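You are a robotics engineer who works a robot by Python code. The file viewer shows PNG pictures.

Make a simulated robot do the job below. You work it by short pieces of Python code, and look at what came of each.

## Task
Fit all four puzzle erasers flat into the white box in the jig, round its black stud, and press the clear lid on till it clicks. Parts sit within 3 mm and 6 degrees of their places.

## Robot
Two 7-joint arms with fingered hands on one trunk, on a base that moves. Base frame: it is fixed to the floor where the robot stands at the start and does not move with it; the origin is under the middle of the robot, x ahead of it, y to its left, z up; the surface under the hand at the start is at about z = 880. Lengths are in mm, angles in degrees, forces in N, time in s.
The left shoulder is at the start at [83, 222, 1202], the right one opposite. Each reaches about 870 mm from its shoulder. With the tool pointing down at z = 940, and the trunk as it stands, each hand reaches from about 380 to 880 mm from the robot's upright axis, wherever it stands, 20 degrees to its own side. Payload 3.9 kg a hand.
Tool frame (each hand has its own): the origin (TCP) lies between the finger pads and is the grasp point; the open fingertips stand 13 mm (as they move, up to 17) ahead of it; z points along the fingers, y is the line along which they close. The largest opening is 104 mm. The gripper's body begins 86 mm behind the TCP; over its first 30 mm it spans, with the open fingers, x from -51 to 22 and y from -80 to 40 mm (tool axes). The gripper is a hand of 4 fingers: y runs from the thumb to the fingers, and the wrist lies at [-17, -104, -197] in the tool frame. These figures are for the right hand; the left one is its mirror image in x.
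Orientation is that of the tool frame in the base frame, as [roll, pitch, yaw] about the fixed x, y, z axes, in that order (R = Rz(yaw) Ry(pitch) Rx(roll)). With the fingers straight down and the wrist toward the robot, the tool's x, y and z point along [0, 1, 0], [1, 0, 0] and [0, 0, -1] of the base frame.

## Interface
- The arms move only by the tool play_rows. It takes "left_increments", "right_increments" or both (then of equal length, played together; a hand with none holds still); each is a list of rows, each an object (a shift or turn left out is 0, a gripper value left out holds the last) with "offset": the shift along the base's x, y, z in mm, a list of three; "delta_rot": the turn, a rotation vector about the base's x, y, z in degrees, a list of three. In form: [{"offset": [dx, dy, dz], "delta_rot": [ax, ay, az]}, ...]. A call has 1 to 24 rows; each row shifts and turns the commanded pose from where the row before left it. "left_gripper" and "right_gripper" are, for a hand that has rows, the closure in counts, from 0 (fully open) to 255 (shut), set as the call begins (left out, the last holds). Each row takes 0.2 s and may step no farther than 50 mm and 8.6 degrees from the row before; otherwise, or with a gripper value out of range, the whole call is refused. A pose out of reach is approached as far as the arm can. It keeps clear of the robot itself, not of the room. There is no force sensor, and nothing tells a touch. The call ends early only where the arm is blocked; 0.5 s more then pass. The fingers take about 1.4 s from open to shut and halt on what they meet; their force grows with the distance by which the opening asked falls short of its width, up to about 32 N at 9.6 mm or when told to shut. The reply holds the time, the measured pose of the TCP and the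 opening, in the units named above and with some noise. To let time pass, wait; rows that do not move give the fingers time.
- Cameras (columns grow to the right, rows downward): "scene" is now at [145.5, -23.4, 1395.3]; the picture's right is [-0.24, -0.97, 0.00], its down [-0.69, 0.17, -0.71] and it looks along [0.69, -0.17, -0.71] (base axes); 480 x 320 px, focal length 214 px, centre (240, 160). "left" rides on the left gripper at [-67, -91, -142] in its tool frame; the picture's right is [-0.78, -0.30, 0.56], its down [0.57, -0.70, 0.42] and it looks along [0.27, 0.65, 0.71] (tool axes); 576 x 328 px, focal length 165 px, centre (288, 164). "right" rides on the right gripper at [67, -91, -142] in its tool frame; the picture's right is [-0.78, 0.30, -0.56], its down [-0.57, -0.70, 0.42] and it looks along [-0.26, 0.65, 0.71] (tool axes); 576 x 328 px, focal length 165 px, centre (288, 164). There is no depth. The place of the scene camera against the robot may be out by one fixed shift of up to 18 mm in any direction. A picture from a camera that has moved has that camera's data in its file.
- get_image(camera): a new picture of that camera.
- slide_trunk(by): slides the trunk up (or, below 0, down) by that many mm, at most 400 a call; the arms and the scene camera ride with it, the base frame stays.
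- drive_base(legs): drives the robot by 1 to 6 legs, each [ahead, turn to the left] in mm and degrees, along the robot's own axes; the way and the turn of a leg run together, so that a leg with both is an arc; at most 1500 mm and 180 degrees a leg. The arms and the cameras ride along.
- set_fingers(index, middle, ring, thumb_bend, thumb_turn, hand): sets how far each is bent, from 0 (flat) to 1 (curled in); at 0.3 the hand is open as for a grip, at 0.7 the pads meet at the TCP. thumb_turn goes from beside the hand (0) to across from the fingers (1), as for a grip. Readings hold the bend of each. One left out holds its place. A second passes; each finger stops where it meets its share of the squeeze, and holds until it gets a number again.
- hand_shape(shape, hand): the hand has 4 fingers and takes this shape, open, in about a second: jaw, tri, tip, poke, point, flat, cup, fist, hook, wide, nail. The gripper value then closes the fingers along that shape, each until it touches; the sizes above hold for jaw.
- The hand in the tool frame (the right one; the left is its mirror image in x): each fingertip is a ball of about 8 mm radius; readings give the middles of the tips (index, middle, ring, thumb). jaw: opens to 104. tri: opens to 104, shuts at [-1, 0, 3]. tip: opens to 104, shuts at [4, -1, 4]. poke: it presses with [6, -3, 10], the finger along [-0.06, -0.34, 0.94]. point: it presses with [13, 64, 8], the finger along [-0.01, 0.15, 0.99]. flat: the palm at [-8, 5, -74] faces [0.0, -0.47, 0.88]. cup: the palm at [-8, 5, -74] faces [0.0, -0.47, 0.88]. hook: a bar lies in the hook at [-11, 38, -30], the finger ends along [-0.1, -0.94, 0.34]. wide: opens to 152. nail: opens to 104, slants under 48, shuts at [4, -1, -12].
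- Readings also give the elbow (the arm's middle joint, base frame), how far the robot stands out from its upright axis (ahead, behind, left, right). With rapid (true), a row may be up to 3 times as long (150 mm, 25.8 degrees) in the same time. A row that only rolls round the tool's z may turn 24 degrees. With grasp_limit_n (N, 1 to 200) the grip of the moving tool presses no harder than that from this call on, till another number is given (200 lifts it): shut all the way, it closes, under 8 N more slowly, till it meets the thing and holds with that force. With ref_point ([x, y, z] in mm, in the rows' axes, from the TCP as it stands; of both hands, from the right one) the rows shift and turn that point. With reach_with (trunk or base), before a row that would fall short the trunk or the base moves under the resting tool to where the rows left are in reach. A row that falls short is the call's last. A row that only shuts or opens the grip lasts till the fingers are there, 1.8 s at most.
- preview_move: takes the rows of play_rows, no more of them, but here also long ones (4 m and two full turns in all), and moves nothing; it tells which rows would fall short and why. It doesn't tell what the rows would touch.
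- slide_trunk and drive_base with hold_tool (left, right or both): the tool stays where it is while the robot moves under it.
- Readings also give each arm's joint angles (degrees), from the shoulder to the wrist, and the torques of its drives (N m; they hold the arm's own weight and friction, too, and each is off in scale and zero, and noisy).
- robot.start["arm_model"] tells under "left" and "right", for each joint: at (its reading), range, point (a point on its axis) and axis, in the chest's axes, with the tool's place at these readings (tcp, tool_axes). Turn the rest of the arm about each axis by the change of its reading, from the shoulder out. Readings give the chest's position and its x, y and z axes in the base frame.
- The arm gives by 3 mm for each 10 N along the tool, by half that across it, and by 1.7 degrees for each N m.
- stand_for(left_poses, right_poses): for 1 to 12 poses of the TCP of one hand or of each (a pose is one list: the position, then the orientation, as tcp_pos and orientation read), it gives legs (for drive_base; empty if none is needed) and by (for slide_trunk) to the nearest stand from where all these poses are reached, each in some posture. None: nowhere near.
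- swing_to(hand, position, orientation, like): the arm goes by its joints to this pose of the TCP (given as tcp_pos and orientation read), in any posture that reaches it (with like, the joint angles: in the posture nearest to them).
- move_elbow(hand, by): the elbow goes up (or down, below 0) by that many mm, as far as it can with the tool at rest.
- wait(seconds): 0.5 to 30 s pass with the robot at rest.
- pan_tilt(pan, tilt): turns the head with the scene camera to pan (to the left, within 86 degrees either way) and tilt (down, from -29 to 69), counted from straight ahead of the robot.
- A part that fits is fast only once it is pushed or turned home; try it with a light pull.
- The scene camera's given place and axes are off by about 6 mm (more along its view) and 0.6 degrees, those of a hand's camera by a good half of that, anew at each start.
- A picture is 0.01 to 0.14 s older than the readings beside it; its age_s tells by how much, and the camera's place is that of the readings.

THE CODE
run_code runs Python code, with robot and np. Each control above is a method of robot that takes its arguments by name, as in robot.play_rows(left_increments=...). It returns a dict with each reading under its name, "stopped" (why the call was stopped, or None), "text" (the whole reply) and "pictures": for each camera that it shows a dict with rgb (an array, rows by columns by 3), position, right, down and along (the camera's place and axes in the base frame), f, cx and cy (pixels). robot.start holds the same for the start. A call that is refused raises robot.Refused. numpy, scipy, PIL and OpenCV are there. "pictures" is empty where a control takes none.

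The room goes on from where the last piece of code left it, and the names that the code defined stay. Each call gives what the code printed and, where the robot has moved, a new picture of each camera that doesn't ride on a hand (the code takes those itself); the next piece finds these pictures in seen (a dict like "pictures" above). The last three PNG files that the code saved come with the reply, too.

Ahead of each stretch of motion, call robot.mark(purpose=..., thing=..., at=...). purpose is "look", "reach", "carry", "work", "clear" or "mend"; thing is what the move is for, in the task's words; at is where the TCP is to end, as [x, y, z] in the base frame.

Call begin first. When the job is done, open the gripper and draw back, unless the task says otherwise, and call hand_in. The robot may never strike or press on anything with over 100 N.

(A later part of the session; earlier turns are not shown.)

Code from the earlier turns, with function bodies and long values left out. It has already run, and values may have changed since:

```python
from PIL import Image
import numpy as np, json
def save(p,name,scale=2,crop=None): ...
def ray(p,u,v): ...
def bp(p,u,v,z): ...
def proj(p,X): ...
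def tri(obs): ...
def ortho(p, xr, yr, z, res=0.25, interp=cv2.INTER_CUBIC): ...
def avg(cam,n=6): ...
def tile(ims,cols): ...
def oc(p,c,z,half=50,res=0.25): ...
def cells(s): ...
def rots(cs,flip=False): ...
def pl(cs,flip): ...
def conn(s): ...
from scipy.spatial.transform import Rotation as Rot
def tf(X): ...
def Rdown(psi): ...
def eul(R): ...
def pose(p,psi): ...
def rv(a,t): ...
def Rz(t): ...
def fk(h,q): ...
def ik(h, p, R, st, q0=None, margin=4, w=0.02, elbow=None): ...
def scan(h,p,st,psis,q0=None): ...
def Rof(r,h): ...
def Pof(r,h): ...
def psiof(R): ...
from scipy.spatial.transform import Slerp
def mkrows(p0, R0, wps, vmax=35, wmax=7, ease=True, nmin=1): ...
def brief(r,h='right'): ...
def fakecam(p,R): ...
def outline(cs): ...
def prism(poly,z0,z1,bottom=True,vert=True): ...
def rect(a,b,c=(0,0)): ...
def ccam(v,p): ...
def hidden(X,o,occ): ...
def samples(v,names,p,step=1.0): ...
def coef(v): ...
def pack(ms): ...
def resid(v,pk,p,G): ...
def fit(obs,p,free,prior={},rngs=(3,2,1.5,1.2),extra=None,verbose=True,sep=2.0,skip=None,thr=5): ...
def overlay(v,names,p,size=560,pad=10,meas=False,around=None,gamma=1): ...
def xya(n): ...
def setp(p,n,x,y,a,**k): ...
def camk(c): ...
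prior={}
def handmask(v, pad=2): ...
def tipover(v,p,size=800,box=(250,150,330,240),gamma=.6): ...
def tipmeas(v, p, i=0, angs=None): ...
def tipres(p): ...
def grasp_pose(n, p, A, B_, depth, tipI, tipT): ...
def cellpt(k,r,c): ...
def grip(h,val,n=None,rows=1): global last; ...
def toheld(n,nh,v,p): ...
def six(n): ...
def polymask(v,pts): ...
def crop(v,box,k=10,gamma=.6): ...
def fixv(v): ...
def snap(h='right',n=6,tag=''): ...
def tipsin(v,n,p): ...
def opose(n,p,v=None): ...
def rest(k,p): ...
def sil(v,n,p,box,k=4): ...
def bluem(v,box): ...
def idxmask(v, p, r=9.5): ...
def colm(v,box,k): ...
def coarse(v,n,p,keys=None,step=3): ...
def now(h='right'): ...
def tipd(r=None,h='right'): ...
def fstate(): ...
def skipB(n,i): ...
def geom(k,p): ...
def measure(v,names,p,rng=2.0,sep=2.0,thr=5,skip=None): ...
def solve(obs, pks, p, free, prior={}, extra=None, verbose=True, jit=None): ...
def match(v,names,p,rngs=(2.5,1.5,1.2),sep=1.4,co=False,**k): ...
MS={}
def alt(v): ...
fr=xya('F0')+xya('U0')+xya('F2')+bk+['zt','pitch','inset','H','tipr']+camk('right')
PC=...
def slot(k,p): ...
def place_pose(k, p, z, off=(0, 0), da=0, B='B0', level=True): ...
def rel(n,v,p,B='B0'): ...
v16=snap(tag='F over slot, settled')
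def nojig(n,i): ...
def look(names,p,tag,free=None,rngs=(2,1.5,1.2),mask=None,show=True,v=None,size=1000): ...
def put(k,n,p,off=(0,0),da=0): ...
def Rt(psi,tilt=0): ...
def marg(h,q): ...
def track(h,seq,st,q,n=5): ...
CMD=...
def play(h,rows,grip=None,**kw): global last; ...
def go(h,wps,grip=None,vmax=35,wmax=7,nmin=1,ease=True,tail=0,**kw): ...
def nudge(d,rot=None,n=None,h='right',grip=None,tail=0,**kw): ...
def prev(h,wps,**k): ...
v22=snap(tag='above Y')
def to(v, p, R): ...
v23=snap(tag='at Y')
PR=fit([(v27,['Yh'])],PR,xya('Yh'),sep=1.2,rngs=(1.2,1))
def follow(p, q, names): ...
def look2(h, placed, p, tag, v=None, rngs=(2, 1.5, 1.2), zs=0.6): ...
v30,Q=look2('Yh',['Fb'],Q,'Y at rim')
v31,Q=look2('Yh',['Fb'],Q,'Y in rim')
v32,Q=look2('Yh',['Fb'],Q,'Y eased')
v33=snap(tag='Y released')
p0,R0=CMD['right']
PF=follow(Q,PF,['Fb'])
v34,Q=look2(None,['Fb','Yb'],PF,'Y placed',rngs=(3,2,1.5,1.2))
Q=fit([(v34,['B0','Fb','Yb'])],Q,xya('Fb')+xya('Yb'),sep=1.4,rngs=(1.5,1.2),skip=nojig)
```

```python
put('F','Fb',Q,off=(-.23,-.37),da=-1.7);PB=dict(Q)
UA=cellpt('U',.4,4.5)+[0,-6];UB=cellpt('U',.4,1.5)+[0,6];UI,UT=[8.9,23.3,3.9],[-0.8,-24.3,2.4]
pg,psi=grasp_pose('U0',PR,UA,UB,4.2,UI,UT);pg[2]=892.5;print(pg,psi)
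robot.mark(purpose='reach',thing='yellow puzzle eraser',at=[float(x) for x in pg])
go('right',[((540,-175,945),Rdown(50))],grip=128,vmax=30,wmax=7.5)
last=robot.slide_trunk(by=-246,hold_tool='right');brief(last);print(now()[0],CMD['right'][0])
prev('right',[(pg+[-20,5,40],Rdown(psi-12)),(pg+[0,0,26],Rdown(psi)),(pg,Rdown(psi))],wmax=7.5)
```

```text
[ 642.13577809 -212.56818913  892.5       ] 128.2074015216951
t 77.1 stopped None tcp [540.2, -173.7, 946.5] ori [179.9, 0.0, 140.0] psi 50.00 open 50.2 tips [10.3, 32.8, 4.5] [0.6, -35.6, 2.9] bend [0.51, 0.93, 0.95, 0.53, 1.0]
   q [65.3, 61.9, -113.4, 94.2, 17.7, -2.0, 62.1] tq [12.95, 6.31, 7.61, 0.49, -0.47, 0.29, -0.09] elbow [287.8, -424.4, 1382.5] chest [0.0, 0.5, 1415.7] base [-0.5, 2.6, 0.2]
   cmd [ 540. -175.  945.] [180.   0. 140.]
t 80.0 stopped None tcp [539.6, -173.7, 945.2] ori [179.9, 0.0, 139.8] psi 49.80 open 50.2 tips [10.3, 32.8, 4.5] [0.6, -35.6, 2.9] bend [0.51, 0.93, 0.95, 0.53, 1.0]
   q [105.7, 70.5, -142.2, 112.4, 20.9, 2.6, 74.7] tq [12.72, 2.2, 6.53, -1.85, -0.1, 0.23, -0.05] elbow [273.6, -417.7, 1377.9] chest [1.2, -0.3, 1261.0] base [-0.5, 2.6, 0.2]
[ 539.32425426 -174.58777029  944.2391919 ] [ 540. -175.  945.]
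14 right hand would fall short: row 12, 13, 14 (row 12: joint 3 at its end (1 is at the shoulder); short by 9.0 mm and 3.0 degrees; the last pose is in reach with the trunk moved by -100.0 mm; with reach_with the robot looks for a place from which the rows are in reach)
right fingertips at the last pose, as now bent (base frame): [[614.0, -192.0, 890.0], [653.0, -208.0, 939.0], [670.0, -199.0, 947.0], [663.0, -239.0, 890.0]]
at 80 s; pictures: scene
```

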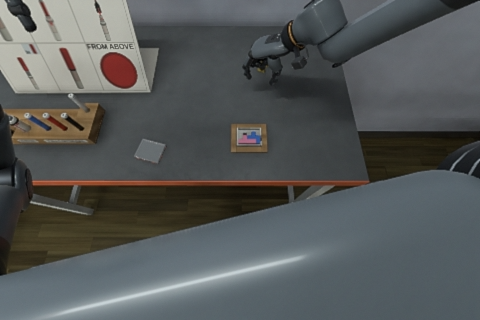

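```python
print(last['text'][:300])
last=robot.move_elbow(hand='right',by=-170);brief(last);print(last['text'][:200])
```

```text
t: 80.0
left_tcp_pos: [570.8, 239.6, 1194.2]
left_orientation: [-179.9, 0.0, 90.0]
left_opening: 104.0
left_shape: jaw
left_bend: [0.3, 0.3, 0.3, 0.3, 0.98]
left_fingertips: [[-11.6, 58.8, 3.0], [11.2, 59.9, 3.8], [35.5, 60.7, 0.1], [-0.3, -59.7, 1.1]]
left_joint angles: [40.6, 32.7, -4.5, 119.1, 32
t 84.2 stopped None tcp [539.3, -174.1, 944.7] ori [179.9, 0.0, 139.8] psi 49.80 open 50.2 tips [10.3, 32.8, 4.5] [0.6, -35.6, 2.9] bend [0.51, 0.93, 0.95, 0.53, 1.0]
   q [62.5, 78.4, -81.4, 99.3, -73.4, 31.7, 152.3] tq [11.9, 6.9, 8.84, 0.07, 1.09, -0.63, -0.07] elbow [238.6, -473.0, 1262.2] chest [-0.1, -0.4, 1249.8] base [-0.5, 2.6, 0.2]
t: 84.2
left_tcp_pos: [569.6, 239.1, 1193.6]
left_orientation: [-179.9, 0.0, 90.0]
left_opening: 104.0
left_shape: jaw
left_bend: [0.3, 0.3, 0.3, 0.3, 0.98]
left_fingertips: [[-11.6, 58.8, 3.0], [11.2
at 84 s; pictures: scene
```

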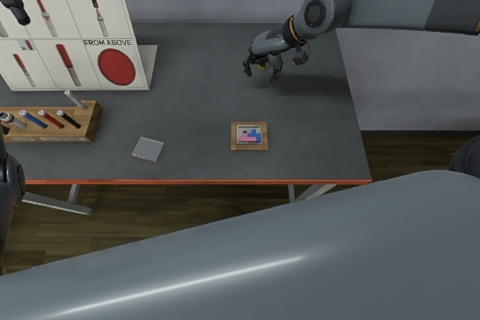

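```python
qn=np.array(last['right_joint angles'])
for z in (1250,1170,1100):
    print(z);track('right',[((540,-175,945),Rdown(50)),(pg+[0,0,26],Rdown(psi)),(pg,Rdown(psi)),((520,-170,910),Rdown(90)),((400,-120,900),Rdown(65))],(0,0,0,z),qn)
prev('right',[(pg+[-20,5,40],Rdown(psi-12)),(pg+[0,0,26],Rdown(psi)),(pg,Rdown(psi))],wmax=7.5)
```

```text
1250
    [ 540 -175  945] q [ 62  78 -81  99 -73  32 152] err 0.0 elbow [ 237. -469. 1261.]
    [ 642. -213.  918.] q [  77   27 -144   12    7   96   39] err 9.7 elbow [ 365. -274. 1190.]
    [ 642. -213.  892.] q [  75   26 -144   12    7   93   38] err 14.0 elbow [ 362. -274. 1179.]
    [ 520 -170  910] q [  99   62 -140   94    2   36   63] err 0.0 elbow [ 310. -394. 1341.]
    [ 400 -120  900] q [  94   77 -138  130   -1   -6   74] err 0.0 elbow [ 255. -448. 1333.]
1170
    [ 540 -175  945] q [ 69  84 -78 103 -70  40 155] err 0.0 elbow [ 224. -475. 1213.]
    [ 642. -213.  918.] q [  83   29 -144   12    6  104   42] err 0.5 elbow [ 372. -274. 1146.]
    [ 642. -213.  892.] q [  81   28 -144   12    6  101   41] err 2.8 elbow [ 370. -274. 1133.]
    [ 520 -170  910] q [ 112   67 -144   98   -3   41   71] err 0.0 elbow [ 284. -399. 1309.]
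    [ 400 -120  900] q [ 115   82 -144  128  -49   11  131] err 0.0 elbow [ 222. -447. 1309.]
1100
    [ 540 -175  945] q [ 74  87 -74 104 -67  48 157] err 0.0 elbow [ 216. -476. 1166.]
    [ 642. -213.  918.] q [ 84  31 -92   8 -43 112  49] err 0.1 elbow [ 377. -265. 1101.]
    [ 642. -213.  892.] q [  83   29 -103    5  -33  111   46] err 0.0 elbow [ 376. -260. 1084.]
    [ 520 -170  910] q [ 86  79 -97  94 -39  58 101] err 0.0 elbow [ 251. -453. 1175.]
    [ 400 -120  900] q [  93   96 -103  129  -66   34  151] err 0.0 elbow [ 175. -483. 1200.]
14 right hand would fall short: row 12, 13 (row 12: the arm is stretched; short by 9.0 mm and 4.0 degrees; the last pose is in reach with the trunk moved by -100.0 mm; with reach_with the robot looks for a place from which the rows are in reach)
right fingertips at the last pose, as now bent (base frame): [[614.0, -192.0, 890.0], [653.0, -208.0, 939.0], [670.0, -199.0, 947.0], [663.0, -239.0, 890.0]]
at 84 s; pictures: scene
```

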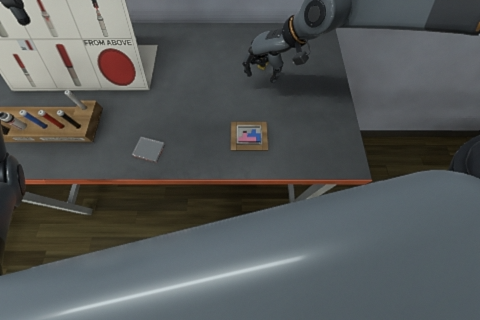

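```python
def tilted(pg,psi,tI,tT,tilt):
    R=Rdown(psi);m=(np.array(tI)+tT)/2;ax=R@(np.array(tI)-tT);ax[2]=0;R2=rv(ax,-tilt)@R
    return pg+R@m-R2@m,R2
def lprev(h,wps):
    p,R=CMD[h];rows=[]
    for q,R2 in wps:
        rows.append(dict(offset=[float(x) for x in np.array(q)-p],delta_rot=[float(x) for x in Rot.from_matrix(R2@R.T).as_rotvec(degrees=True)]));p,R=np.array(q),R2
    print(robot.preview_move(**{h+'_increments':rows})['text'].split('right fingertips')[0])
for tilt in (12,18):
    a=tilted(pg,psi,UI,UT,tilt);b=tilted(np.array([402,-118,900.]),psi-63,UI,UT,tilt);print(tilt,(a[1]@[-17,-104,-197]+a[0]).round())
    seq=[(a[0]+[0,0,26],a[1]),a,(a[0]+[0,0,15],a[1]),(b[0]+[0,0,25],b[1]),b]
    track('right',seq,(0,0,0,1250),qn);lprev('right',seq)
```

```text
12 [ 693. -316. 1085.]
    [ 642. -213.  919.] q [ 68  32 -78  14 -49  95  37] err 0.0 elbow [ 357. -295. 1179.]
    [ 642. -213.  893.] q [  72   29 -140   12   12   92   29] err 0.0 elbow [ 357. -287. 1172.]
    [ 642. -213.  908.] q [  78   34 -137   24    7   88   30] err 0.0 elbow [ 362. -302. 1207.]
    [ 401. -118.  926.] q [  89   84 -132  138   -5  -19   66] err 0.0 elbow [ 226. -468. 1323.]
    [ 401. -118.  901.] q [  82   81 -128  134  -10  -20   69] err 0.0 elbow [ 234. -468. 1302.]
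every row is in reach

18 [ 680. -331. 1080.]
    [ 641. -213.  920.] q [ 64  39 -73  25 -48  91  36] err 0.0 elbow [ 344. -329. 1176.]
    [ 641. -213.  894.] q [ 64  34 -75  17 -48  91  32] err 0.0 elbow [ 347. -307. 1163.]
    [ 641. -213.  909.] q [ 64  37 -74  22 -48  91  34] err 0.0 elbow [ 345. -322. 1170.]
    [ 401. -118.  926.] q [  18   78  -40  132 -123   38  169] err 0.0 elbow [ 147. -497. 1185.]
    [ 401. -118.  901.] q [  17   75  -42  129 -127   37  168] err 0.0 elbow [ 145. -493. 1171.]
every row is in reach
at 84 s; pictures: scene
```

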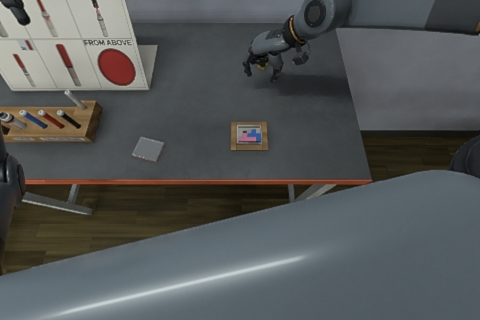

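```python
def hT(n,p): return p.get(n+'.T',Rdown(0).T)
def opose(n,p,v=None):
    R=Rot.from_rotvec([p.get(n+'.rx',0),p.get(n+'.ry',0),0],degrees=True).as_matrix()@Rz(p[n+'.a'])
    t=np.array([p[n+'.x'],p[n+'.y'],p.get(n+'.z',0.)])
    if n+'.pre' in p:
        R0_,t0_=p[n+'.pre'];t=t+R@t0_;R=R@R0_
    if n.endswith('h'):
        M=v['R']@hT(n,p);return M@R,v['tcp']+M@t
    return R,t+[0,0,p['zt']]
def toheld(n,nh,v,p):
    R,t=opose(n,p);M=Rz(psiof(v['R']));p[nh+'.T']=v['R'].T@M;Rl=M.T@R;tl=M.T@(t-v['tcp']);a=np.degrees(np.arctan2(Rl[1,0],Rl[0,0]));w=Rot.from_matrix(Rl@Rz(-a)).as_rotvec(degrees=True)
    setp(p,nh,tl[0],tl[1],a,z=tl[2],rx=w[0],ry=w[1])
def place_pose(k,p,z,off=(0,0),da=0,B='B0'):
    Rb,tb=opose(B,p);Rw=Rb@Rz(da);tw=tb+Rb@(slot(k,p)+[*off,0])+[0,0,z];n=k+'h'
    Rl=Rot.from_rotvec([p[n+'.rx'],p[n+'.ry'],0],degrees=True).as_matrix()@Rz(p[n+'.a'])
    M=Rw@Rl.T;return tw-M@np.array([p[n+'.x'],p[n+'.y'],p[n+'.z']]),M@hT(n,p).T
CMD['right'][0]=np.array([539.5,-174.6,944.5]);CMD['right'][1]=Rdown(49.85)
a=tilted(pg,psi,UI,UT,15);mid=tilted(pg+[-22,8,40],psi-14,UI,UT,12)
go('right',[mid,(a[0]+[0,0,27],a[1])],wmax=7);fstate()
v35=snap(tag='above U');idxmask(v35,PR,8);save(v35,'c.png',2)
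PR=coarse(v35,'U0',PR);PR=fit([(v35,['U0'])],PR,xya('U0'),sep=1.4,rngs=(2,1.5,1))
fit([(v35,['U0'])],PR,xya('U0')+['U0.z'],sep=1.4,rngs=(1.2,1))
Image.fromarray(tile([overlay(v35,['U0'],PR,700,pad=20,gamma=.7,meas=True),tipover(v35,PR,700,(240,155,320,235))],2)).save('o1.png')
```

```text
t 87.6 stopped None tcp [641.4, -213.6, 921.6] ori [176.7, 14.7, -141.9] psi 128.94 open 50.2 tips [10.3, 32.8, 4.5] [0.6, -35.6, 2.9] bend [0.51, 0.93, 0.95, 0.53, 1.0]
   q [66.1, 36.1, -74.9, 20.5, -49.2, 93.0, 36.6] tq [18.19, 7.04, 4.14, -0.38, 1.23, 0.51, 0.0] elbow [350.6, -315.9, 1181.7] chest [0.3, -0.6, 1250.7] base [-0.5, 2.6, 0.2]
   cmd [ 641.52 -213.3   920.45] [ 176.94   14.69 -142.19]
87.6 open 50.2 d 69.1 [10.3 32.8  4.5] [  0.6 -35.6   2.9] mid [-10.9  -3.9 -45.7] [0.51, 0.93, 0.95, 0.53, 1.0] [641.4, -213.6, 921.6]
view 35 above U [ 624.8 -352.4 1036.4] [ 641.4 -213.6  921.6]
   settled tcp [ 642.66 -213.31  920.72] [ 176.97   14.78 -141.92]
coarse [ 638.41 -212.6    47.5 ] 11.3
U0.x=638.51(0.07) U0.y=-212.11(0.08) U0.a=48.68(0.33)
rms [(138, 0.24)]
U0.x=638.39(0.08) U0.y=-213.10(0.42) U0.a=48.81(0.33) U0.z=1.10(0.47)
rms [(137, 0.22)]
at 88 s; pictures: scene, c.png, o1.png
```

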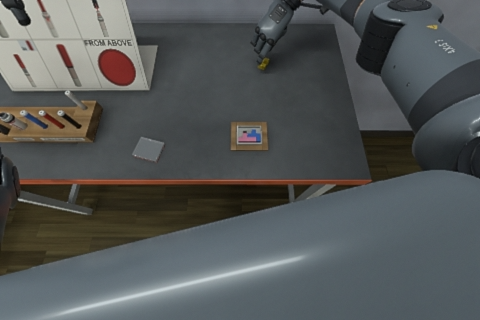

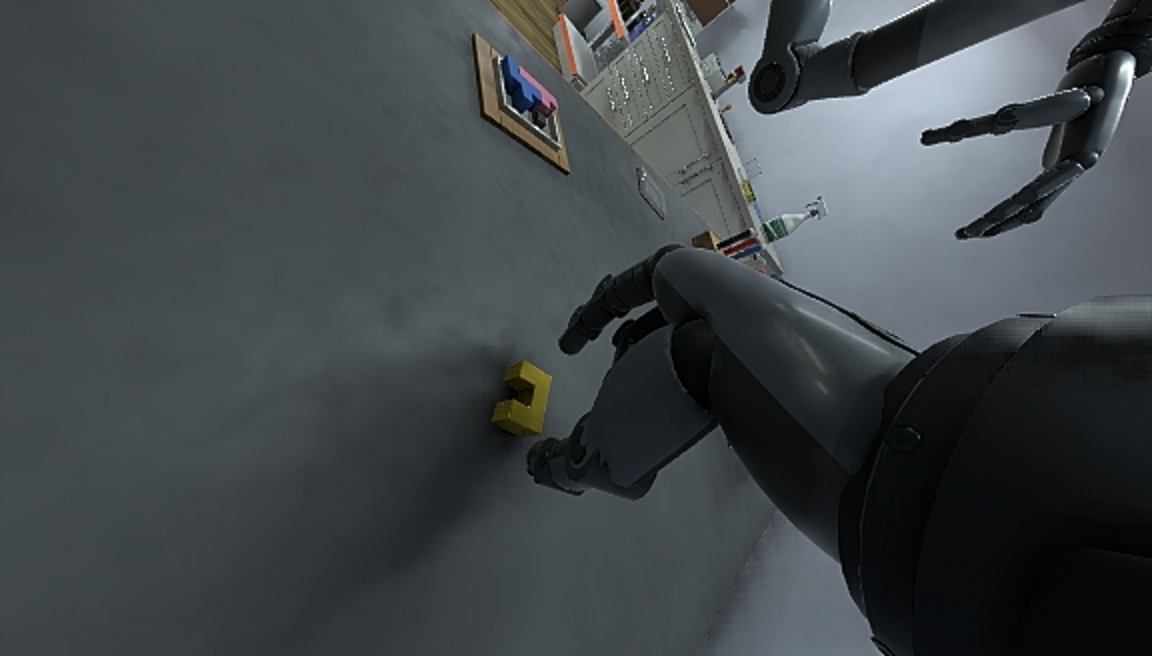

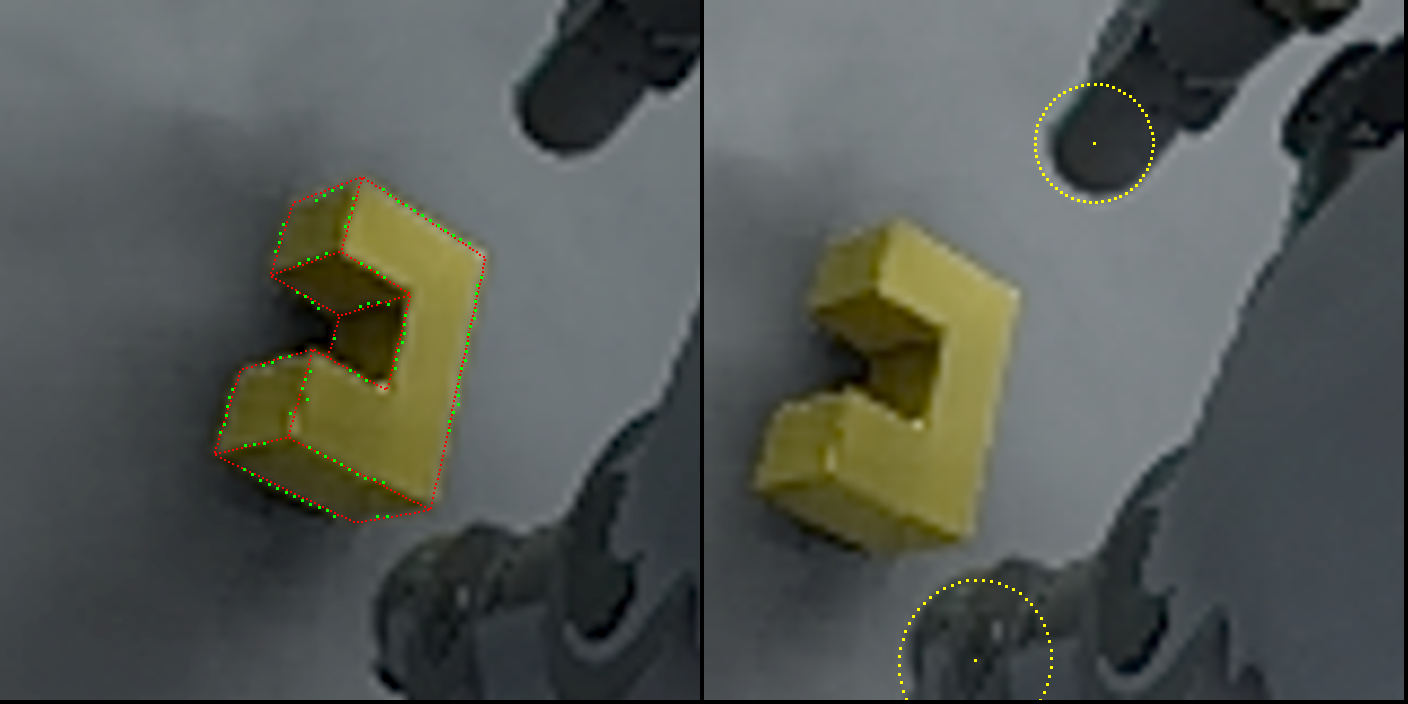

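```python
MS[id(v35)]=(v35,pack(measure(v35,['U0'],PR,1.2,1.4)))
Qy=dict(PR);setp(Qy,'Y0',372.64,-265.36,-82.4);MS[id(v22)]=(v22,match(v22,['Y0'],Qy,rngs=(1.5,1.2)))
setp(Qy,'Y0',373.6,-266.3,-82.4);MS[id(v23)]=(v23,match(v23,['Y0'],Qy,rngs=(1.5,1.2)))
Qb=dict(PR);setp(Qb,'B0',389.8,-103.4,-13.5);Qb.update({k:PC[k] for k in ('hw','hj')});Qb=fit([(v16,['B0','Fh'])],Qb,xya('B0'),sep=1.4,rngs=(1.5,1.2))
MS[id(v16)]=(v16,{'B0':pack(measure(v16,['B0','Fh'],Qb,1.2,1.4))['B0']})
PJ=dict(PC);setp(PJ,'Y0',372.8,-265.5,-82.4)
fr2=fr+xya('Y0')
prior.update(zt=(880,3),hf=(2,1))
PC2=solve([(m[0],None) for m in MS.values()],[m[1] for m in MS.values()],PJ,fr2,prior,extra=tipres,jit=(.8,.12))
```

```text
B0.x=389.83(0.03) B0.y=-103.42(0.03) B0.a=-13.51(0.07)
rms [(578, 0.14)]
F0.x=802.85(0.69) F0.y=-132.74(0.53) F0.a=55.54(0.41) U0.x=638.20(0.51) U0.y=-214.45(0.46) U0.a=49.12(0.42) F2.x=776.95(0.89) F2.y=-134.11(0.67) F2.a=79.33(0.53) B0.x=390.35(0.58) B0.y=-103.44(0.66) B0.a=-13.54(0.14) gap=0.57(0.13) wall=2.76(0.05) hw=10.03(0.63) hj=3.09(0.65) hs=10.44(1.13) stud=5.25(0.17) ja=45.23(0.15) jb=51.69(0.16) zt=879.66(0.75) pitch=12.53(0.06) inset=0.59(0.05) H=14.77(0.19) tipr=7.06(0.19) right.t0=3.27(0.49) right.t1=-0.07(0.49) right.t2=2.78(0.70) right.r0=0.11(0.13) right.r1=-0.10(0.13) right.r2=0.33(0.12) Y0.x=373.95(0.70) Y0.y=-264.51(0.81) Y0.a=-82.60(0.41)
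rms [(557, 0.1), (125, 0.16), (69, 0.15), (110, 0.16), (59, 0.14), (77, 0.15), (563, 0.18), (138, 0.23), (89, 0.17), (92, 0.17), (512, 0.12)] cost 78.7
jit [[0.35, 0.25, -0.53, 0.02, 0.02, -0.05], [0.0, 0.21, 0.15, 0.03, -0.02, -0.04], [-0.01, 0.33, 0.31, 0.02, -0.01, 0.01], [0.16, 0.06, 0.19, 0.02, -0.0, 0.01], [-0.01, -0.06, 0.01, 0.0, 0.0, 0.0], [0.01, 0.06, 0.02, 0.01, 0.01, -0.0], [-0.91, 0.11, 0.61, -0.05, -0.01, -0.06], [-0.06, -0.22, -0.21, -0.02, 0.01, 0.02], [0.42, -0.3, -0.08, -0.01, -0.03, 0.01], [-0.42, 0.3, -0.41, 0.03, 0.01, -0.01], [0.47, -0.73, -0.04, -0.04, 0.01, 0.05]]
at 88 s; pictures: none, as the robot has not moved
```

```python
keep=['gap','wall','hw','hj','hs','stud','ja','jb','zt','pitch','inset','H','tipr']+camk('right')
PR.update({k:PC2[k] for k in keep});PR.update({k:PC2[k] for k in xya('U0')+xya('B0')});PR['B0.z']=0
PR=fit([(v35,['U0'])],PR,xya('U0'),sep=1.4,rngs=(1.5,1))
pg,psi=grasp_pose('U0',PR,UA,UB,4.0,UI,UT);print(pg,psi)
a=tilted(pg,psi,UI,UT,15);pc,Rc=to(v35,*a);print(pc)
go('right',[(pc+[0,0,12],Rc),(pc,Rc)],vmax=9)
v36=snap(tag='at U');idxmask(v36,PR,8)
Q=fit([(v36,['U0'])],PR,xya('U0'),sep=1.4,rngs=(2,1.5,1));print(tipsin(v36,'U0',Q),UB,UA)
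Image.fromarray(tile([overlay(v36,['U0'],Q,700,pad=20,gamma=.7,meas=True),tipover(v36,PR,700,(240,155,320,235))],2)).save('o1.png')
```

```text
U0.x=638.39(0.07) U0.y=-214.00(0.08) U0.a=48.74(0.33)
rms [(139, 0.23)]
[ 641.30851799 -211.15625478  893.58620377] 127.21858305062577
[ 639.53408958 -211.86423159  894.25904166]
t 89.0 stopped None tcp [640.0, -211.5, 895.5] ori [176.8, 14.5, -143.4] psi 127.40 open 50.2 tips [10.3, 32.8, 4.5] [0.6, -35.6, 2.9] bend [0.51, 0.93, 0.95, 0.53, 1.0]
   q [64.1, 34.2, -74.9, 18.4, -48.9, 90.8, 35.8] tq [17.74, 8.25, 4.06, -0.44, 1.18, 0.4, 0.09] elbow [346.7, -309.0, 1167.4] chest [0.6, -0.2, 1250.7] base [-0.5, 2.6, 0.2]
   cmd [ 639.53 -211.86  894.26] [ 176.9    14.6  -143.45]
view 36 at U [ 618.1 -350.3 1010.9] [ 640.  -211.5  895.5]
   settled tcp [ 639.43 -211.49  895.46] [ 176.7    14.66 -143.63]
U0.x=637.49(0.07) U0.y=-212.60(0.09) U0.a=48.91(0.31)
rms [(124, 0.22)]
[[  0.19  33.51  10.67]
 [ -4.91 -35.41  10.86]] [ 0.         24.85653216] [  0.         -24.85653216]
at 89 s; pictures: scene, o1.png
```

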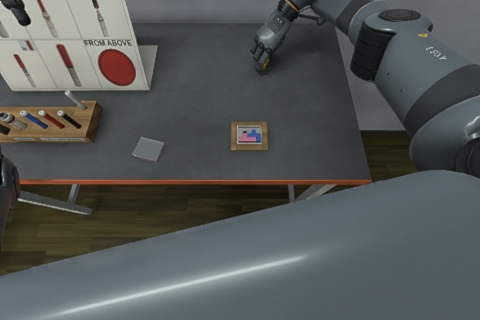

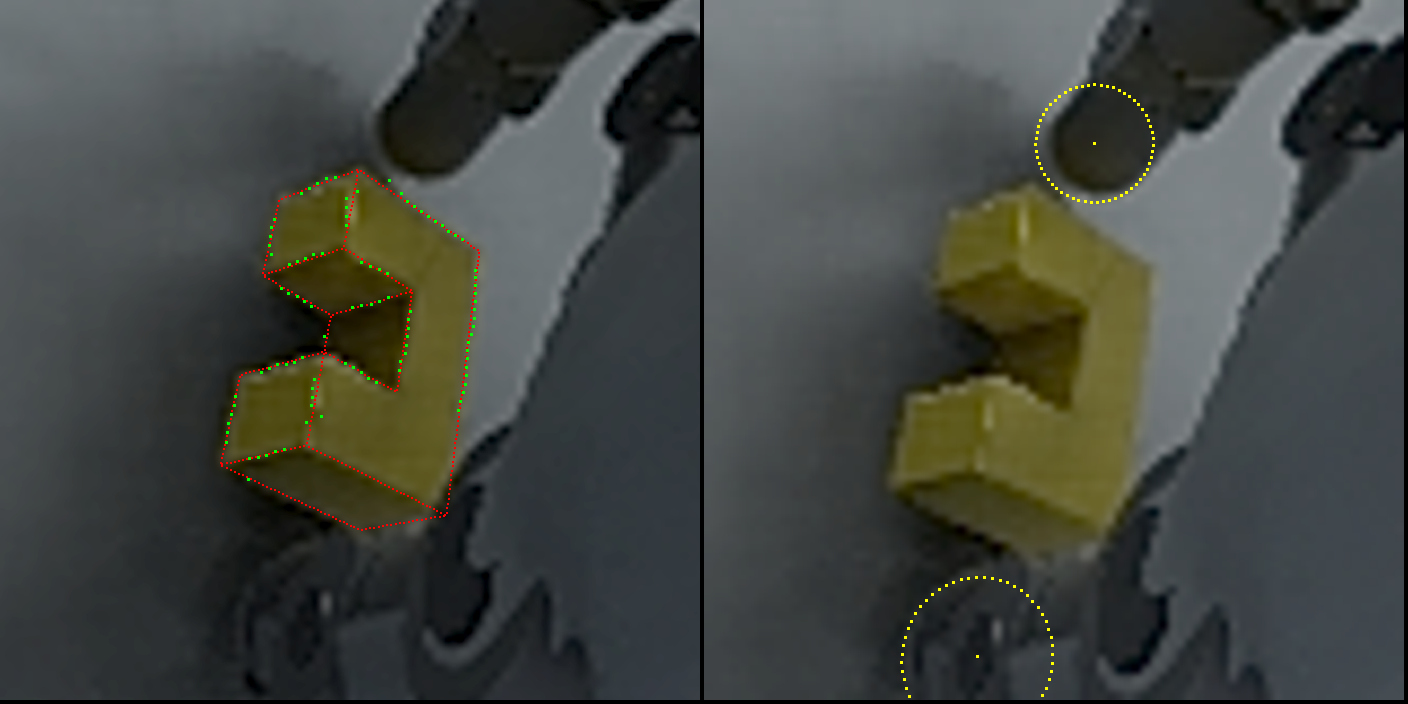

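```python
grip('right',186,12,rows=5);fstate()
last=robot.wait(seconds=0.6);fstate()
v37=snap(tag='U gripped');idxmask(v37,PR,8)
Q=fit([(v37,['U0'])],Q,xya('U0'),sep=1.4,rngs=(2,1.5,1));print(tipsin(v37,'U0',Q))
fit([(v37,['U0'])],Q,six('U0'),sep=1.4,rngs=(1.2,1))
Image.fromarray(tile([overlay(v37,['U0'],Q,700,pad=20,gamma=.7,meas=True),tipover(v37,PR,700,(240,155,320,235))],2)).save('o1.png')
```

```text
t 90.8 stopped None tcp [639.9, -211.5, 895.9] ori [176.8, 14.6, -143.5] psi 127.31 open 34.1 tips [8.5, 22.1, 3.4] [-0.8, -24.1, 2.3] bend [0.58, 1.0, 1.0, 0.57, 1.0]
   q [64.2, 34.3, -74.9, 18.5, -48.9, 90.8, 35.8] tq [17.47, 7.44, 4.3, -0.39, 1.13, 0.42, -0.05] elbow [346.7, -309.0, 1167.4] chest [0.4, -0.4, 1250.7] base [-0.5, 2.6, 0.2]
90.8 open 34.1 d 47.1 [ 8.5 22.1  3.4] [ -0.8 -24.1   2.3] mid [-11.   -3.2 -57.2] [0.58, 1.0, 1.0, 0.57, 1.0] [639.9, -211.5, 895.9]
91.4 open 34.1 d 47.1 [ 8.5 22.1  3.4] [ -0.8 -24.1   2.3] mid [-11.   -3.5 -58.3] [0.58, 1.0, 1.0, 0.57, 1.0] [639.9, -211.5, 895.9]
view 37 U gripped [ 618.1 -350.3 1011.2] [ 639.9 -211.5  895.9]
   settled tcp [ 639.45 -211.47  895.79] [ 176.69   14.67 -143.63]
U0.x=636.83(0.09) U0.y=-210.65(0.11) U0.a=51.09(0.37)
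rms [(109, 0.25)]
[[ -0.77  20.93  11.93]
 [ -3.42 -26.13  12.77]]
U0.x=637.00(0.14) U0.y=-212.15(0.80) U0.z=1.29(0.63) U0.a=50.45(0.49) U0.rx=-0.10(0.70) U0.ry=-1.62(0.67)
rms [(106, 0.21)]
at 91 s; pictures: scene, o1.png
```

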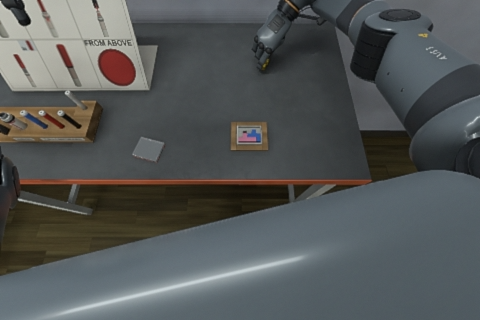

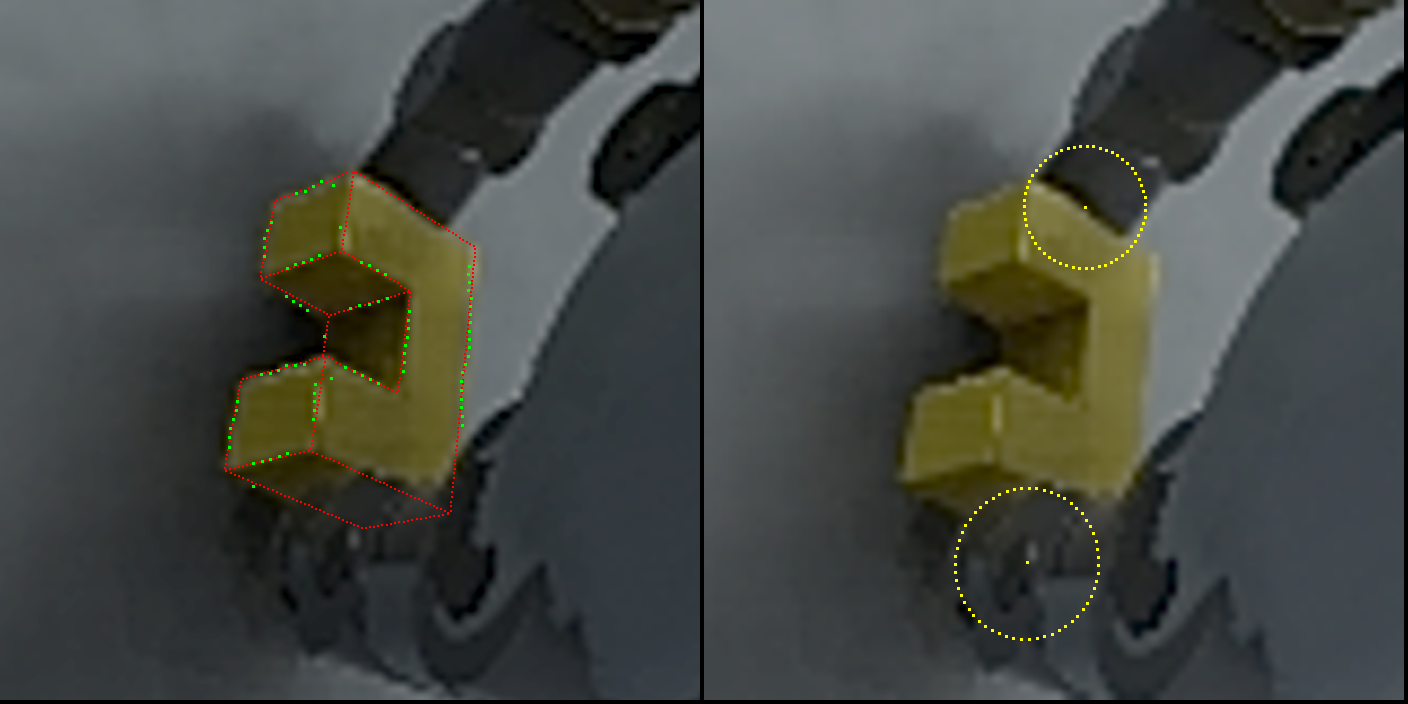

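```python
Q['U0.z']=1.3;Q=fit([(v37,['U0'])],Q,xya('U0'),sep=1.4,rngs=(1.5,1));print(tipsin(v37,'U0',Q))
toheld('U0','Uh',v37,Q);print([round(float(Q[k]),2) for k in six('Uh')])
robot.mark(purpose='carry',thing='yellow puzzle eraser',at=[400,-120,900])
p0,R0=CMD['right']
go('right',[(p0+[0,0,9],R0),(p0+[-25,8,14],Rz(-5)@R0)],vmax=8);fstate()
v38=snap(tag='U lifted');idxmask(v38,PR,8)
Q7=fit([(v38,['Uh'])],Q,six('Uh'),sep=1.4,rngs=(2,1.5,1.2,1));print(tipsin(v38,'Uh',Q7))
Q=fit([(v38,['Uh'])],Q,xya('Uh'),sep=1.4,rngs=(1.5,1));PR.update({k:Q[k] for k in Q if k.startswith('Uh')})
Image.fromarray(tile([crop(v,(240,160,310,235)) for v in (v37,v38)],2)).save('o2.png')
pp,Rp=place_pose('U',PR,22);print(pp,eul(Rp))
Rm=Slerp([0,1],Rot.from_matrix([CMD['right'][1],Rp]))(.6).as_matrix()
qn=np.array(last['right_joint angles']);seq=[((490,-155,922),Rm),(pp+[12,-5,8],Rp),(pp,Rp),(pp-[0,0,14],Rp)]
track('right',seq,(0,0,0,1250),qn);lprev('right',seq)
```

```text
U0.x=636.71(0.08) U0.y=-212.06(0.11) U0.a=50.89(0.38)
rms [(105, 0.25)]
[[  0.33  21.72  10.63]
 [ -2.16 -25.35  11.47]]
[1.19, 2.54, -14.83, -76.31, 0.0, 0.0]
t 93.3 stopped None tcp [615.2, -204.2, 909.5] ori [176.7, 14.5, -148.2] psi 122.63 open 33.5 tips [9.4, 24.3, 3.6] [0.0, -22.9, 3.0] bend [0.58, 1.0, 1.0, 0.58, 1.0]
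   q [59.2, 47.7, -70.9, 44.6, -50.1, 80.9, 48.7] tq [15.81, 8.7, 7.2, 1.02, 1.34, 0.22, 0.08] elbow [319.4, -377.4, 1173.5] chest [0.4, -0.4, 1250.7] base [-0.5, 2.6, 0.2]
   cmd [ 614.53 -203.86  908.26] [ 176.9    14.6  -148.45]
93.3 open 33.5 d 48.1 [ 9.4 24.3  3.6] [  0.  -22.9   3. ] mid [-11.   -3.5 -58.3] [0.58, 1.0, 1.0, 0.58, 1.0] [615.2, -204.2, 909.5]
view 38 U lifted [ 582.8 -341.  1025. ] [ 615.2 -204.2  909.5]
   settled tcp [ 614.94 -204.66  909.13] [ 176.86   14.56 -148.08]
Uh.x=1.08(0.55) Uh.y=2.92(0.48) Uh.z=-15.32(0.58) Uh.a=-78.70(0.43) Uh.rx=1.15(0.67) Uh.ry=1.64(0.48)
rms [(115, 0.24)]
[[ -0.83  23.82  11.38]
 [ -1.33 -24.3   10.53]]
Uh.x=1.17(0.11) Uh.y=3.21(0.08) Uh.a=-77.77(0.37)
rms [(114, 0.28)]
[ 403.19394064 -121.30640563  916.49280812] [np.float64(176.69257827723573), np.float64(14.67138537180049), np.float64(153.39057463232297)]
    [ 490 -155  922] q [ 46  78 -70 105 -61  34  99] err 0.0 elbow [ 209. -482. 1224.]
    [ 415. -126.  924.] q [  28   81  -49  128 -117   34  169] err 0.0 elbow [ 165. -497. 1210.]
    [ 403. -121.  916.] q [  21   78  -43  129 -120   37  169] err 0.0 elbow [ 153. -496. 1189.]
    [ 403. -121.  902.] q [  20   77  -44  128 -122   36  169] err 0.0 elbow [ 153. -494. 1181.]
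every row is in reach
at 93 s; pictures: scene, o2.png
```

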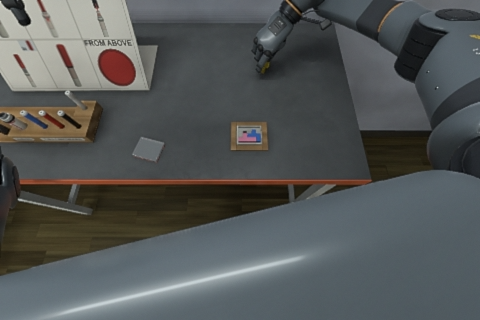

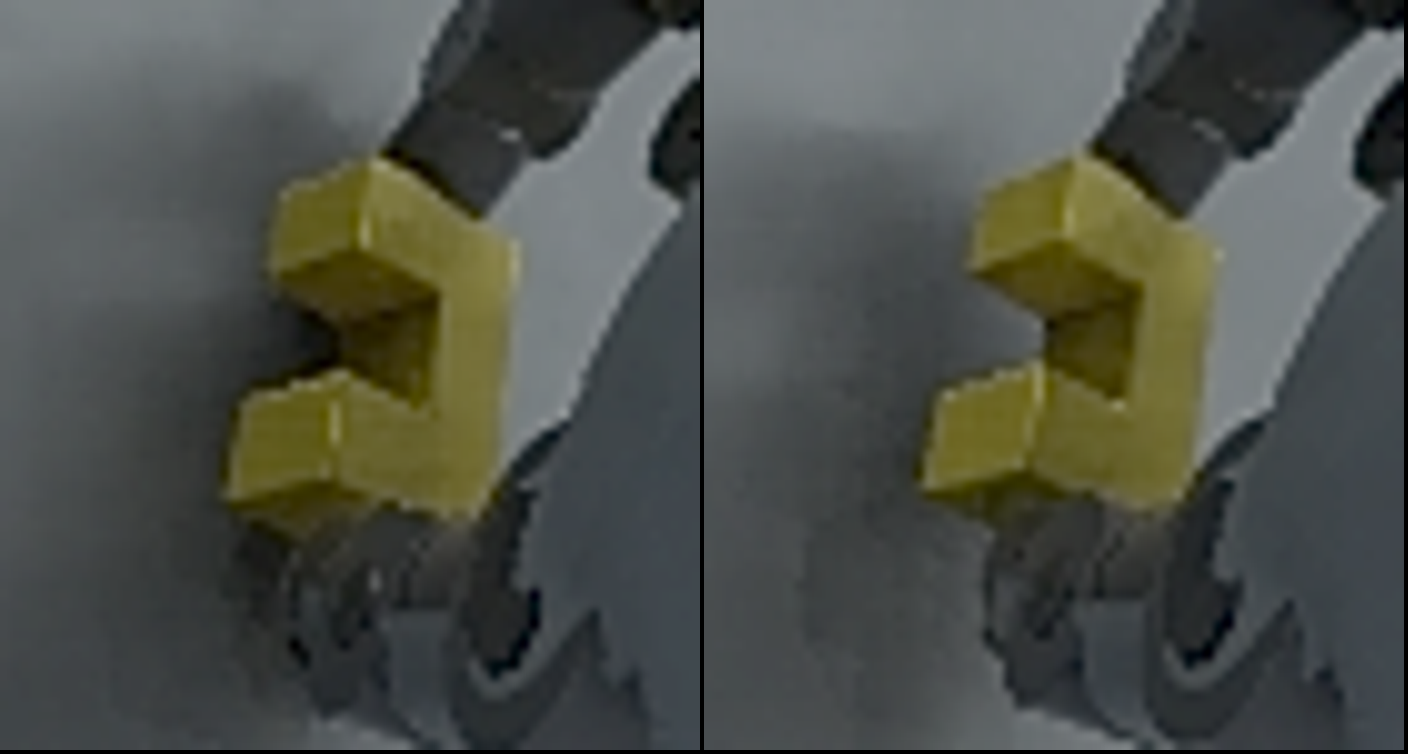

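```python
PR.update({k:Q7[k] for k in six('Uh')});pp,Rp=place_pose('U',PR,23)
Rm=Slerp([0,1],Rot.from_matrix([CMD['right'][1],Rp]))(.6).as_matrix()
go('right',[((490,-155,922),Rm),(pp+[12,-5,6],Rp),(pp,Rp)],vmax=22,wmax=5.5,tail=1);fstate()
v39=snap(tag='U over slot');idxmask(v39,PR,8)
PR['Fb.z']=2;put('F','Fb',PR,off=(-.25,.1),da=-1.7);put('Y','Yb',PR,off=(.15,0),da=-.4)
v39,Q=look2('Uh',['Fb','Yb'],PR,'',v=v39,rngs=(3,2,1.5,1.2))
```

```text
t 96.7 stopped None tcp [403.5, -120.8, 918.6] ori [174.6, 15.7, 153.8] psi 65.27 open 33.4 tips [9.4, 24.3, 3.6] [0.0, -22.9, 3.0] bend [0.58, 1.0, 1.0, 0.58, 1.0]
   q [27.6, 81.8, -52.7, 129.4, -123.1, 29.9, 173.2] tq [7.14, 7.11, 7.84, 3.13, 0.71, -0.63, -0.05] elbow [163.4, -496.6, 1223.7] chest [0.4, 0.8, 1260.1] base [-0.5, 2.6, 0.2]
   cmd [ 402.55 -121.33  918.  ] [174.97  15.79 153.87]
96.7 open 33.4 d 48.1 [ 9.4 24.3  3.6] [  0.  -22.9   3. ] mid [-11.   -3.5 -58.3] [0.58, 1.0, 1.0, 0.58, 1.0] [403.5, -120.8, 918.6]
view 39 U over slot [ 267.6 -169.1 1028.9] [ 403.5 -120.8  918.6]
   settled tcp [ 403.81 -120.49  918.75] [174.61  15.64 153.64]
B0.z=1.77(0.24) B0.x=391.58(0.16) B0.y=-102.33(0.12) B0.a=-13.56(0.14) Uh.x=0.78(0.11) Uh.y=3.27(0.09) Uh.a=-78.12(0.39)
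rms [(285, 0.24)]
Uh off slot (far,left,up) [-0.31 -0.38 21.98] rot [0.37 0.07 0.47]
at 97 s; pictures: scene, o1.png
```

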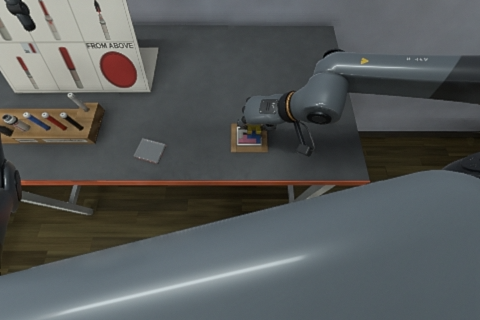

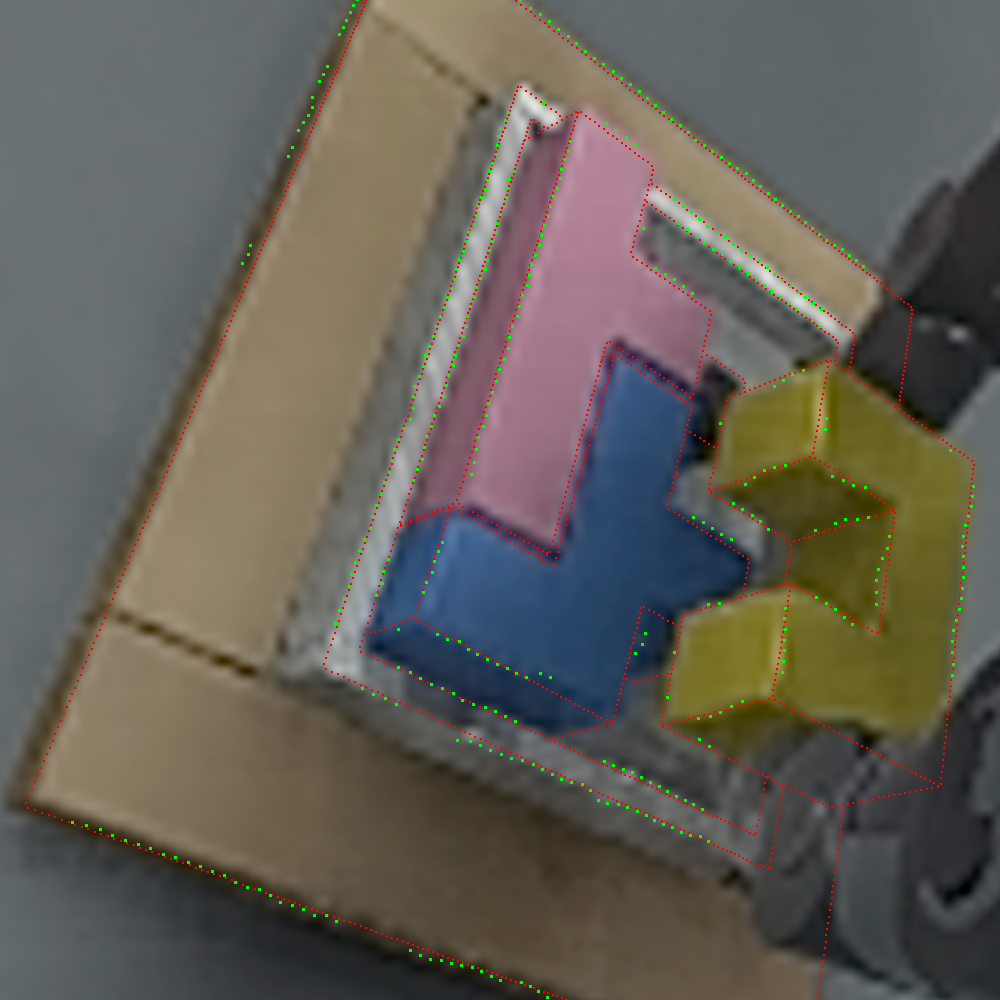

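```python
def scene_with(v,n=8):
    s=avg('scene',n);s['cam']='scene';s['R']=v['R'];s['tcp']=v['tcp'];return s
S4=scene_with(v39)
Qs=dict(Q);Qs.update({'scene.t0':-5,'scene.t1':-1.5,'scene.t2':0})
Qs=fit([(S4,['B0','Fb','Yb','Uh'])],Qs,['scene.t0','scene.t1'],sep=1,rngs=(2,1.5,1.2),skip=lambda n,i:n[0]!='B')
Image.fromarray(tile([overlay(S4,['B0','Fb','Yb','Uh'],Qs,700,pad=3,gamma=.7,meas=True),crop(S4,(225,110,275,160),14,.7)],2)).save('o1.png')
Q2=fit([(v39,['B0','Fb','Yb','Uh'])],Q,xya('Fb')+xya('Yb')+six('Uh'),sep=1.4,rngs=(1.5,1.2),skip=nojig)
for n in ('Fb','Yb','Uh'):rel(n,v39,Q2)
```

```text
scene.t0=-8.22(0.21) scene.t1=-3.94(0.19)
rms [(128, 0.17)]
Fb.x=381.94(0.15) Fb.y=-114.91(0.10) Fb.a=-13.21(0.37) Yb.x=378.12(0.08) Yb.y=-90.48(0.11) Yb.a=-13.82(0.32) Uh.x=1.50(0.61) Uh.y=2.64(0.55) Uh.z=-16.29(0.65) Uh.a=-78.33(0.49) Uh.rx=2.04(0.69) Uh.ry=1.58(0.53)
rms [(399, 0.23)]
Fb off slot (far,left,up) [-0.16  0.54  2.  ] rot [0.   0.   0.35]
Yb off slot (far,left,up) [0.42 0.85 2.  ] rot [ 0.    0.   -0.26]
Uh off slot (far,left,up) [ 0.46  0.23 21.04] rot [0.61 0.93 0.27]
at 97 s; pictures: o1.png
```

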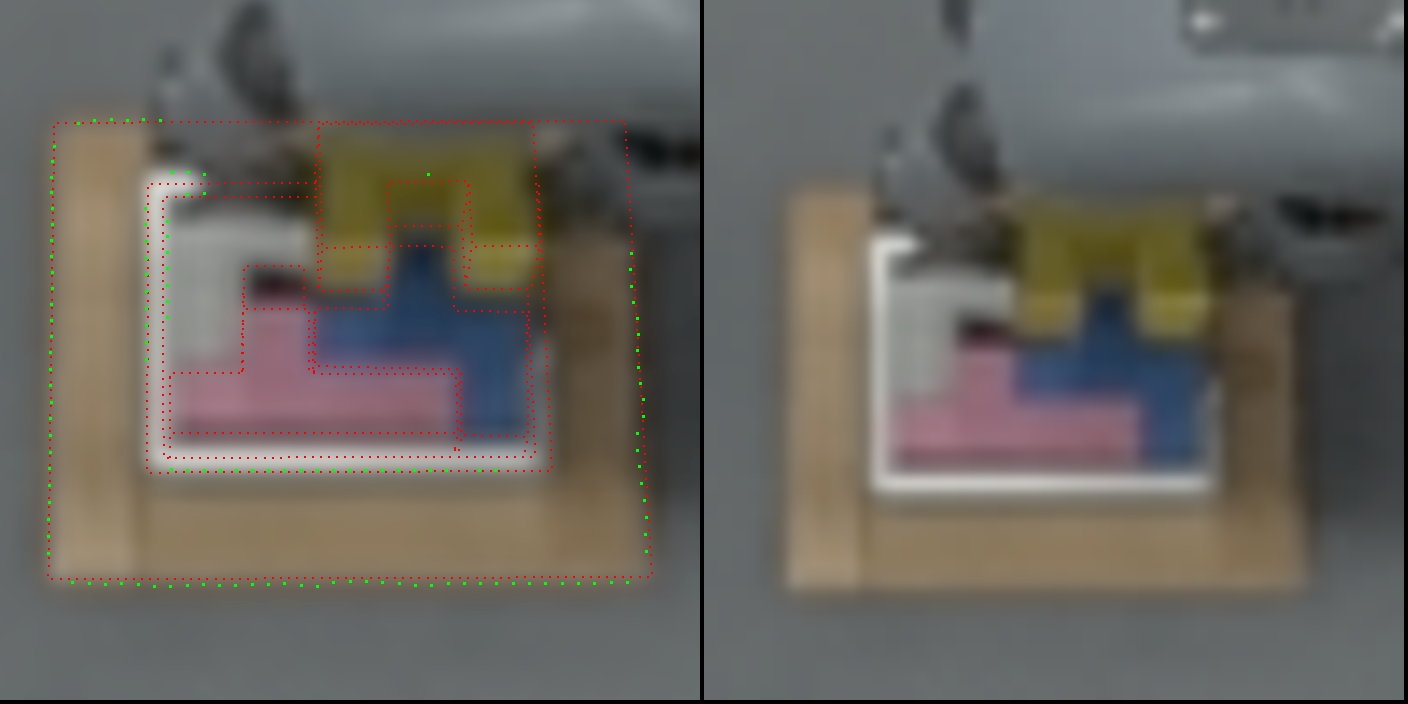

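```python
Q.update({k:Q2[k] for k in xya('Fb')+xya('Yb')});Q.update({'Uh.z':-15.6,'Uh.rx':1.4})
nudge([0,0.5,-4],n=2,tail=1);fstate()
v40,Q=look2('Uh',['Fb','Yb'],Q,'U at F top')
Q2=fit([(v40,['B0','Fb','Yb','Uh'])],Q,xya('Fb')+xya('Yb')+six('Uh'),sep=1.4,rngs=(1.5,1.2),skip=nojig)
for n in ('Fb','Yb','Uh'):rel(n,v40,Q2)
S5=scene_with(v40)
Image.fromarray(tile([crop(S4,(225,110,275,160),14,.7),crop(S5,(225,110,275,160),14,.7)],2)).save('o2.png')
```

```text
t 97.4 stopped None tcp [403.6, -119.8, 915.3] ori [174.7, 15.7, 153.8] psi 65.24 open 33.4 tips [9.4, 24.3, 3.6] [0.0, -22.9, 3.0] bend [0.58, 1.0, 1.0, 0.58, 1.0]
   q [23.7, 80.1, -49.1, 128.8, -122.8, 31.0, 170.7] tq [7.02, 7.35, 6.9, 3.22, 0.67, -0.84, 0.11] elbow [159.3, -497.0, 1209.8] chest [-0.7, -0.2, 1258.6] base [-0.5, 2.6, 0.2]
   cmd [ 402.66 -120.84  914.  ] [174.97  15.79 153.87]
97.4 open 33.4 d 48.1 [ 9.4 24.3  3.6] [  0.  -22.9   3. ] mid [-11.   -3.5 -58.3] [0.58, 1.0, 1.0, 0.58, 1.0] [403.6, -119.8, 915.3]
view 40 U at F top [ 267.1 -170.  1024.2] [ 403.6 -119.8  915.3]
   settled tcp [ 403.27 -121.59  913.91] [174.75  15.7  153.71]
B0.z=1.16(0.25) B0.x=390.52(0.18) B0.y=-103.57(0.14) B0.a=-13.75(0.15) Uh.x=1.06(0.12) Uh.y=3.12(0.09) Uh.a=-78.15(0.38)
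rms [(266, 0.24)]
Uh off slot (far,left,up) [ 0.41  0.14 17.48] rot [0.28 0.28 0.67]
Fb.x=380.88(0.13) Fb.y=-116.41(0.13) Fb.a=-14.19(0.54) Yb.x=377.12(0.08) Yb.y=-91.44(0.10) Yb.a=-13.78(0.32) Uh.x=1.16(0.77) Uh.y=3.04(0.60) Uh.z=-15.89(0.75) Uh.a=-78.38(0.55) Uh.rx=2.27(0.69) Uh.ry=1.92(0.69)
rms [(381, 0.22)]
Fb off slot (far,left,up) [-0.05  0.27  2.  ] rot [ 0.    0.   -0.44]
Yb off slot (far,left,up) [0.38 1.07 2.  ] rot [ 0.    0.   -0.04]
Uh off slot (far,left,up) [ 0.51  0.23 17.2 ] rot [0.18 1.19 0.44]
at 97 s; pictures: scene, o1.png, o2.png
```

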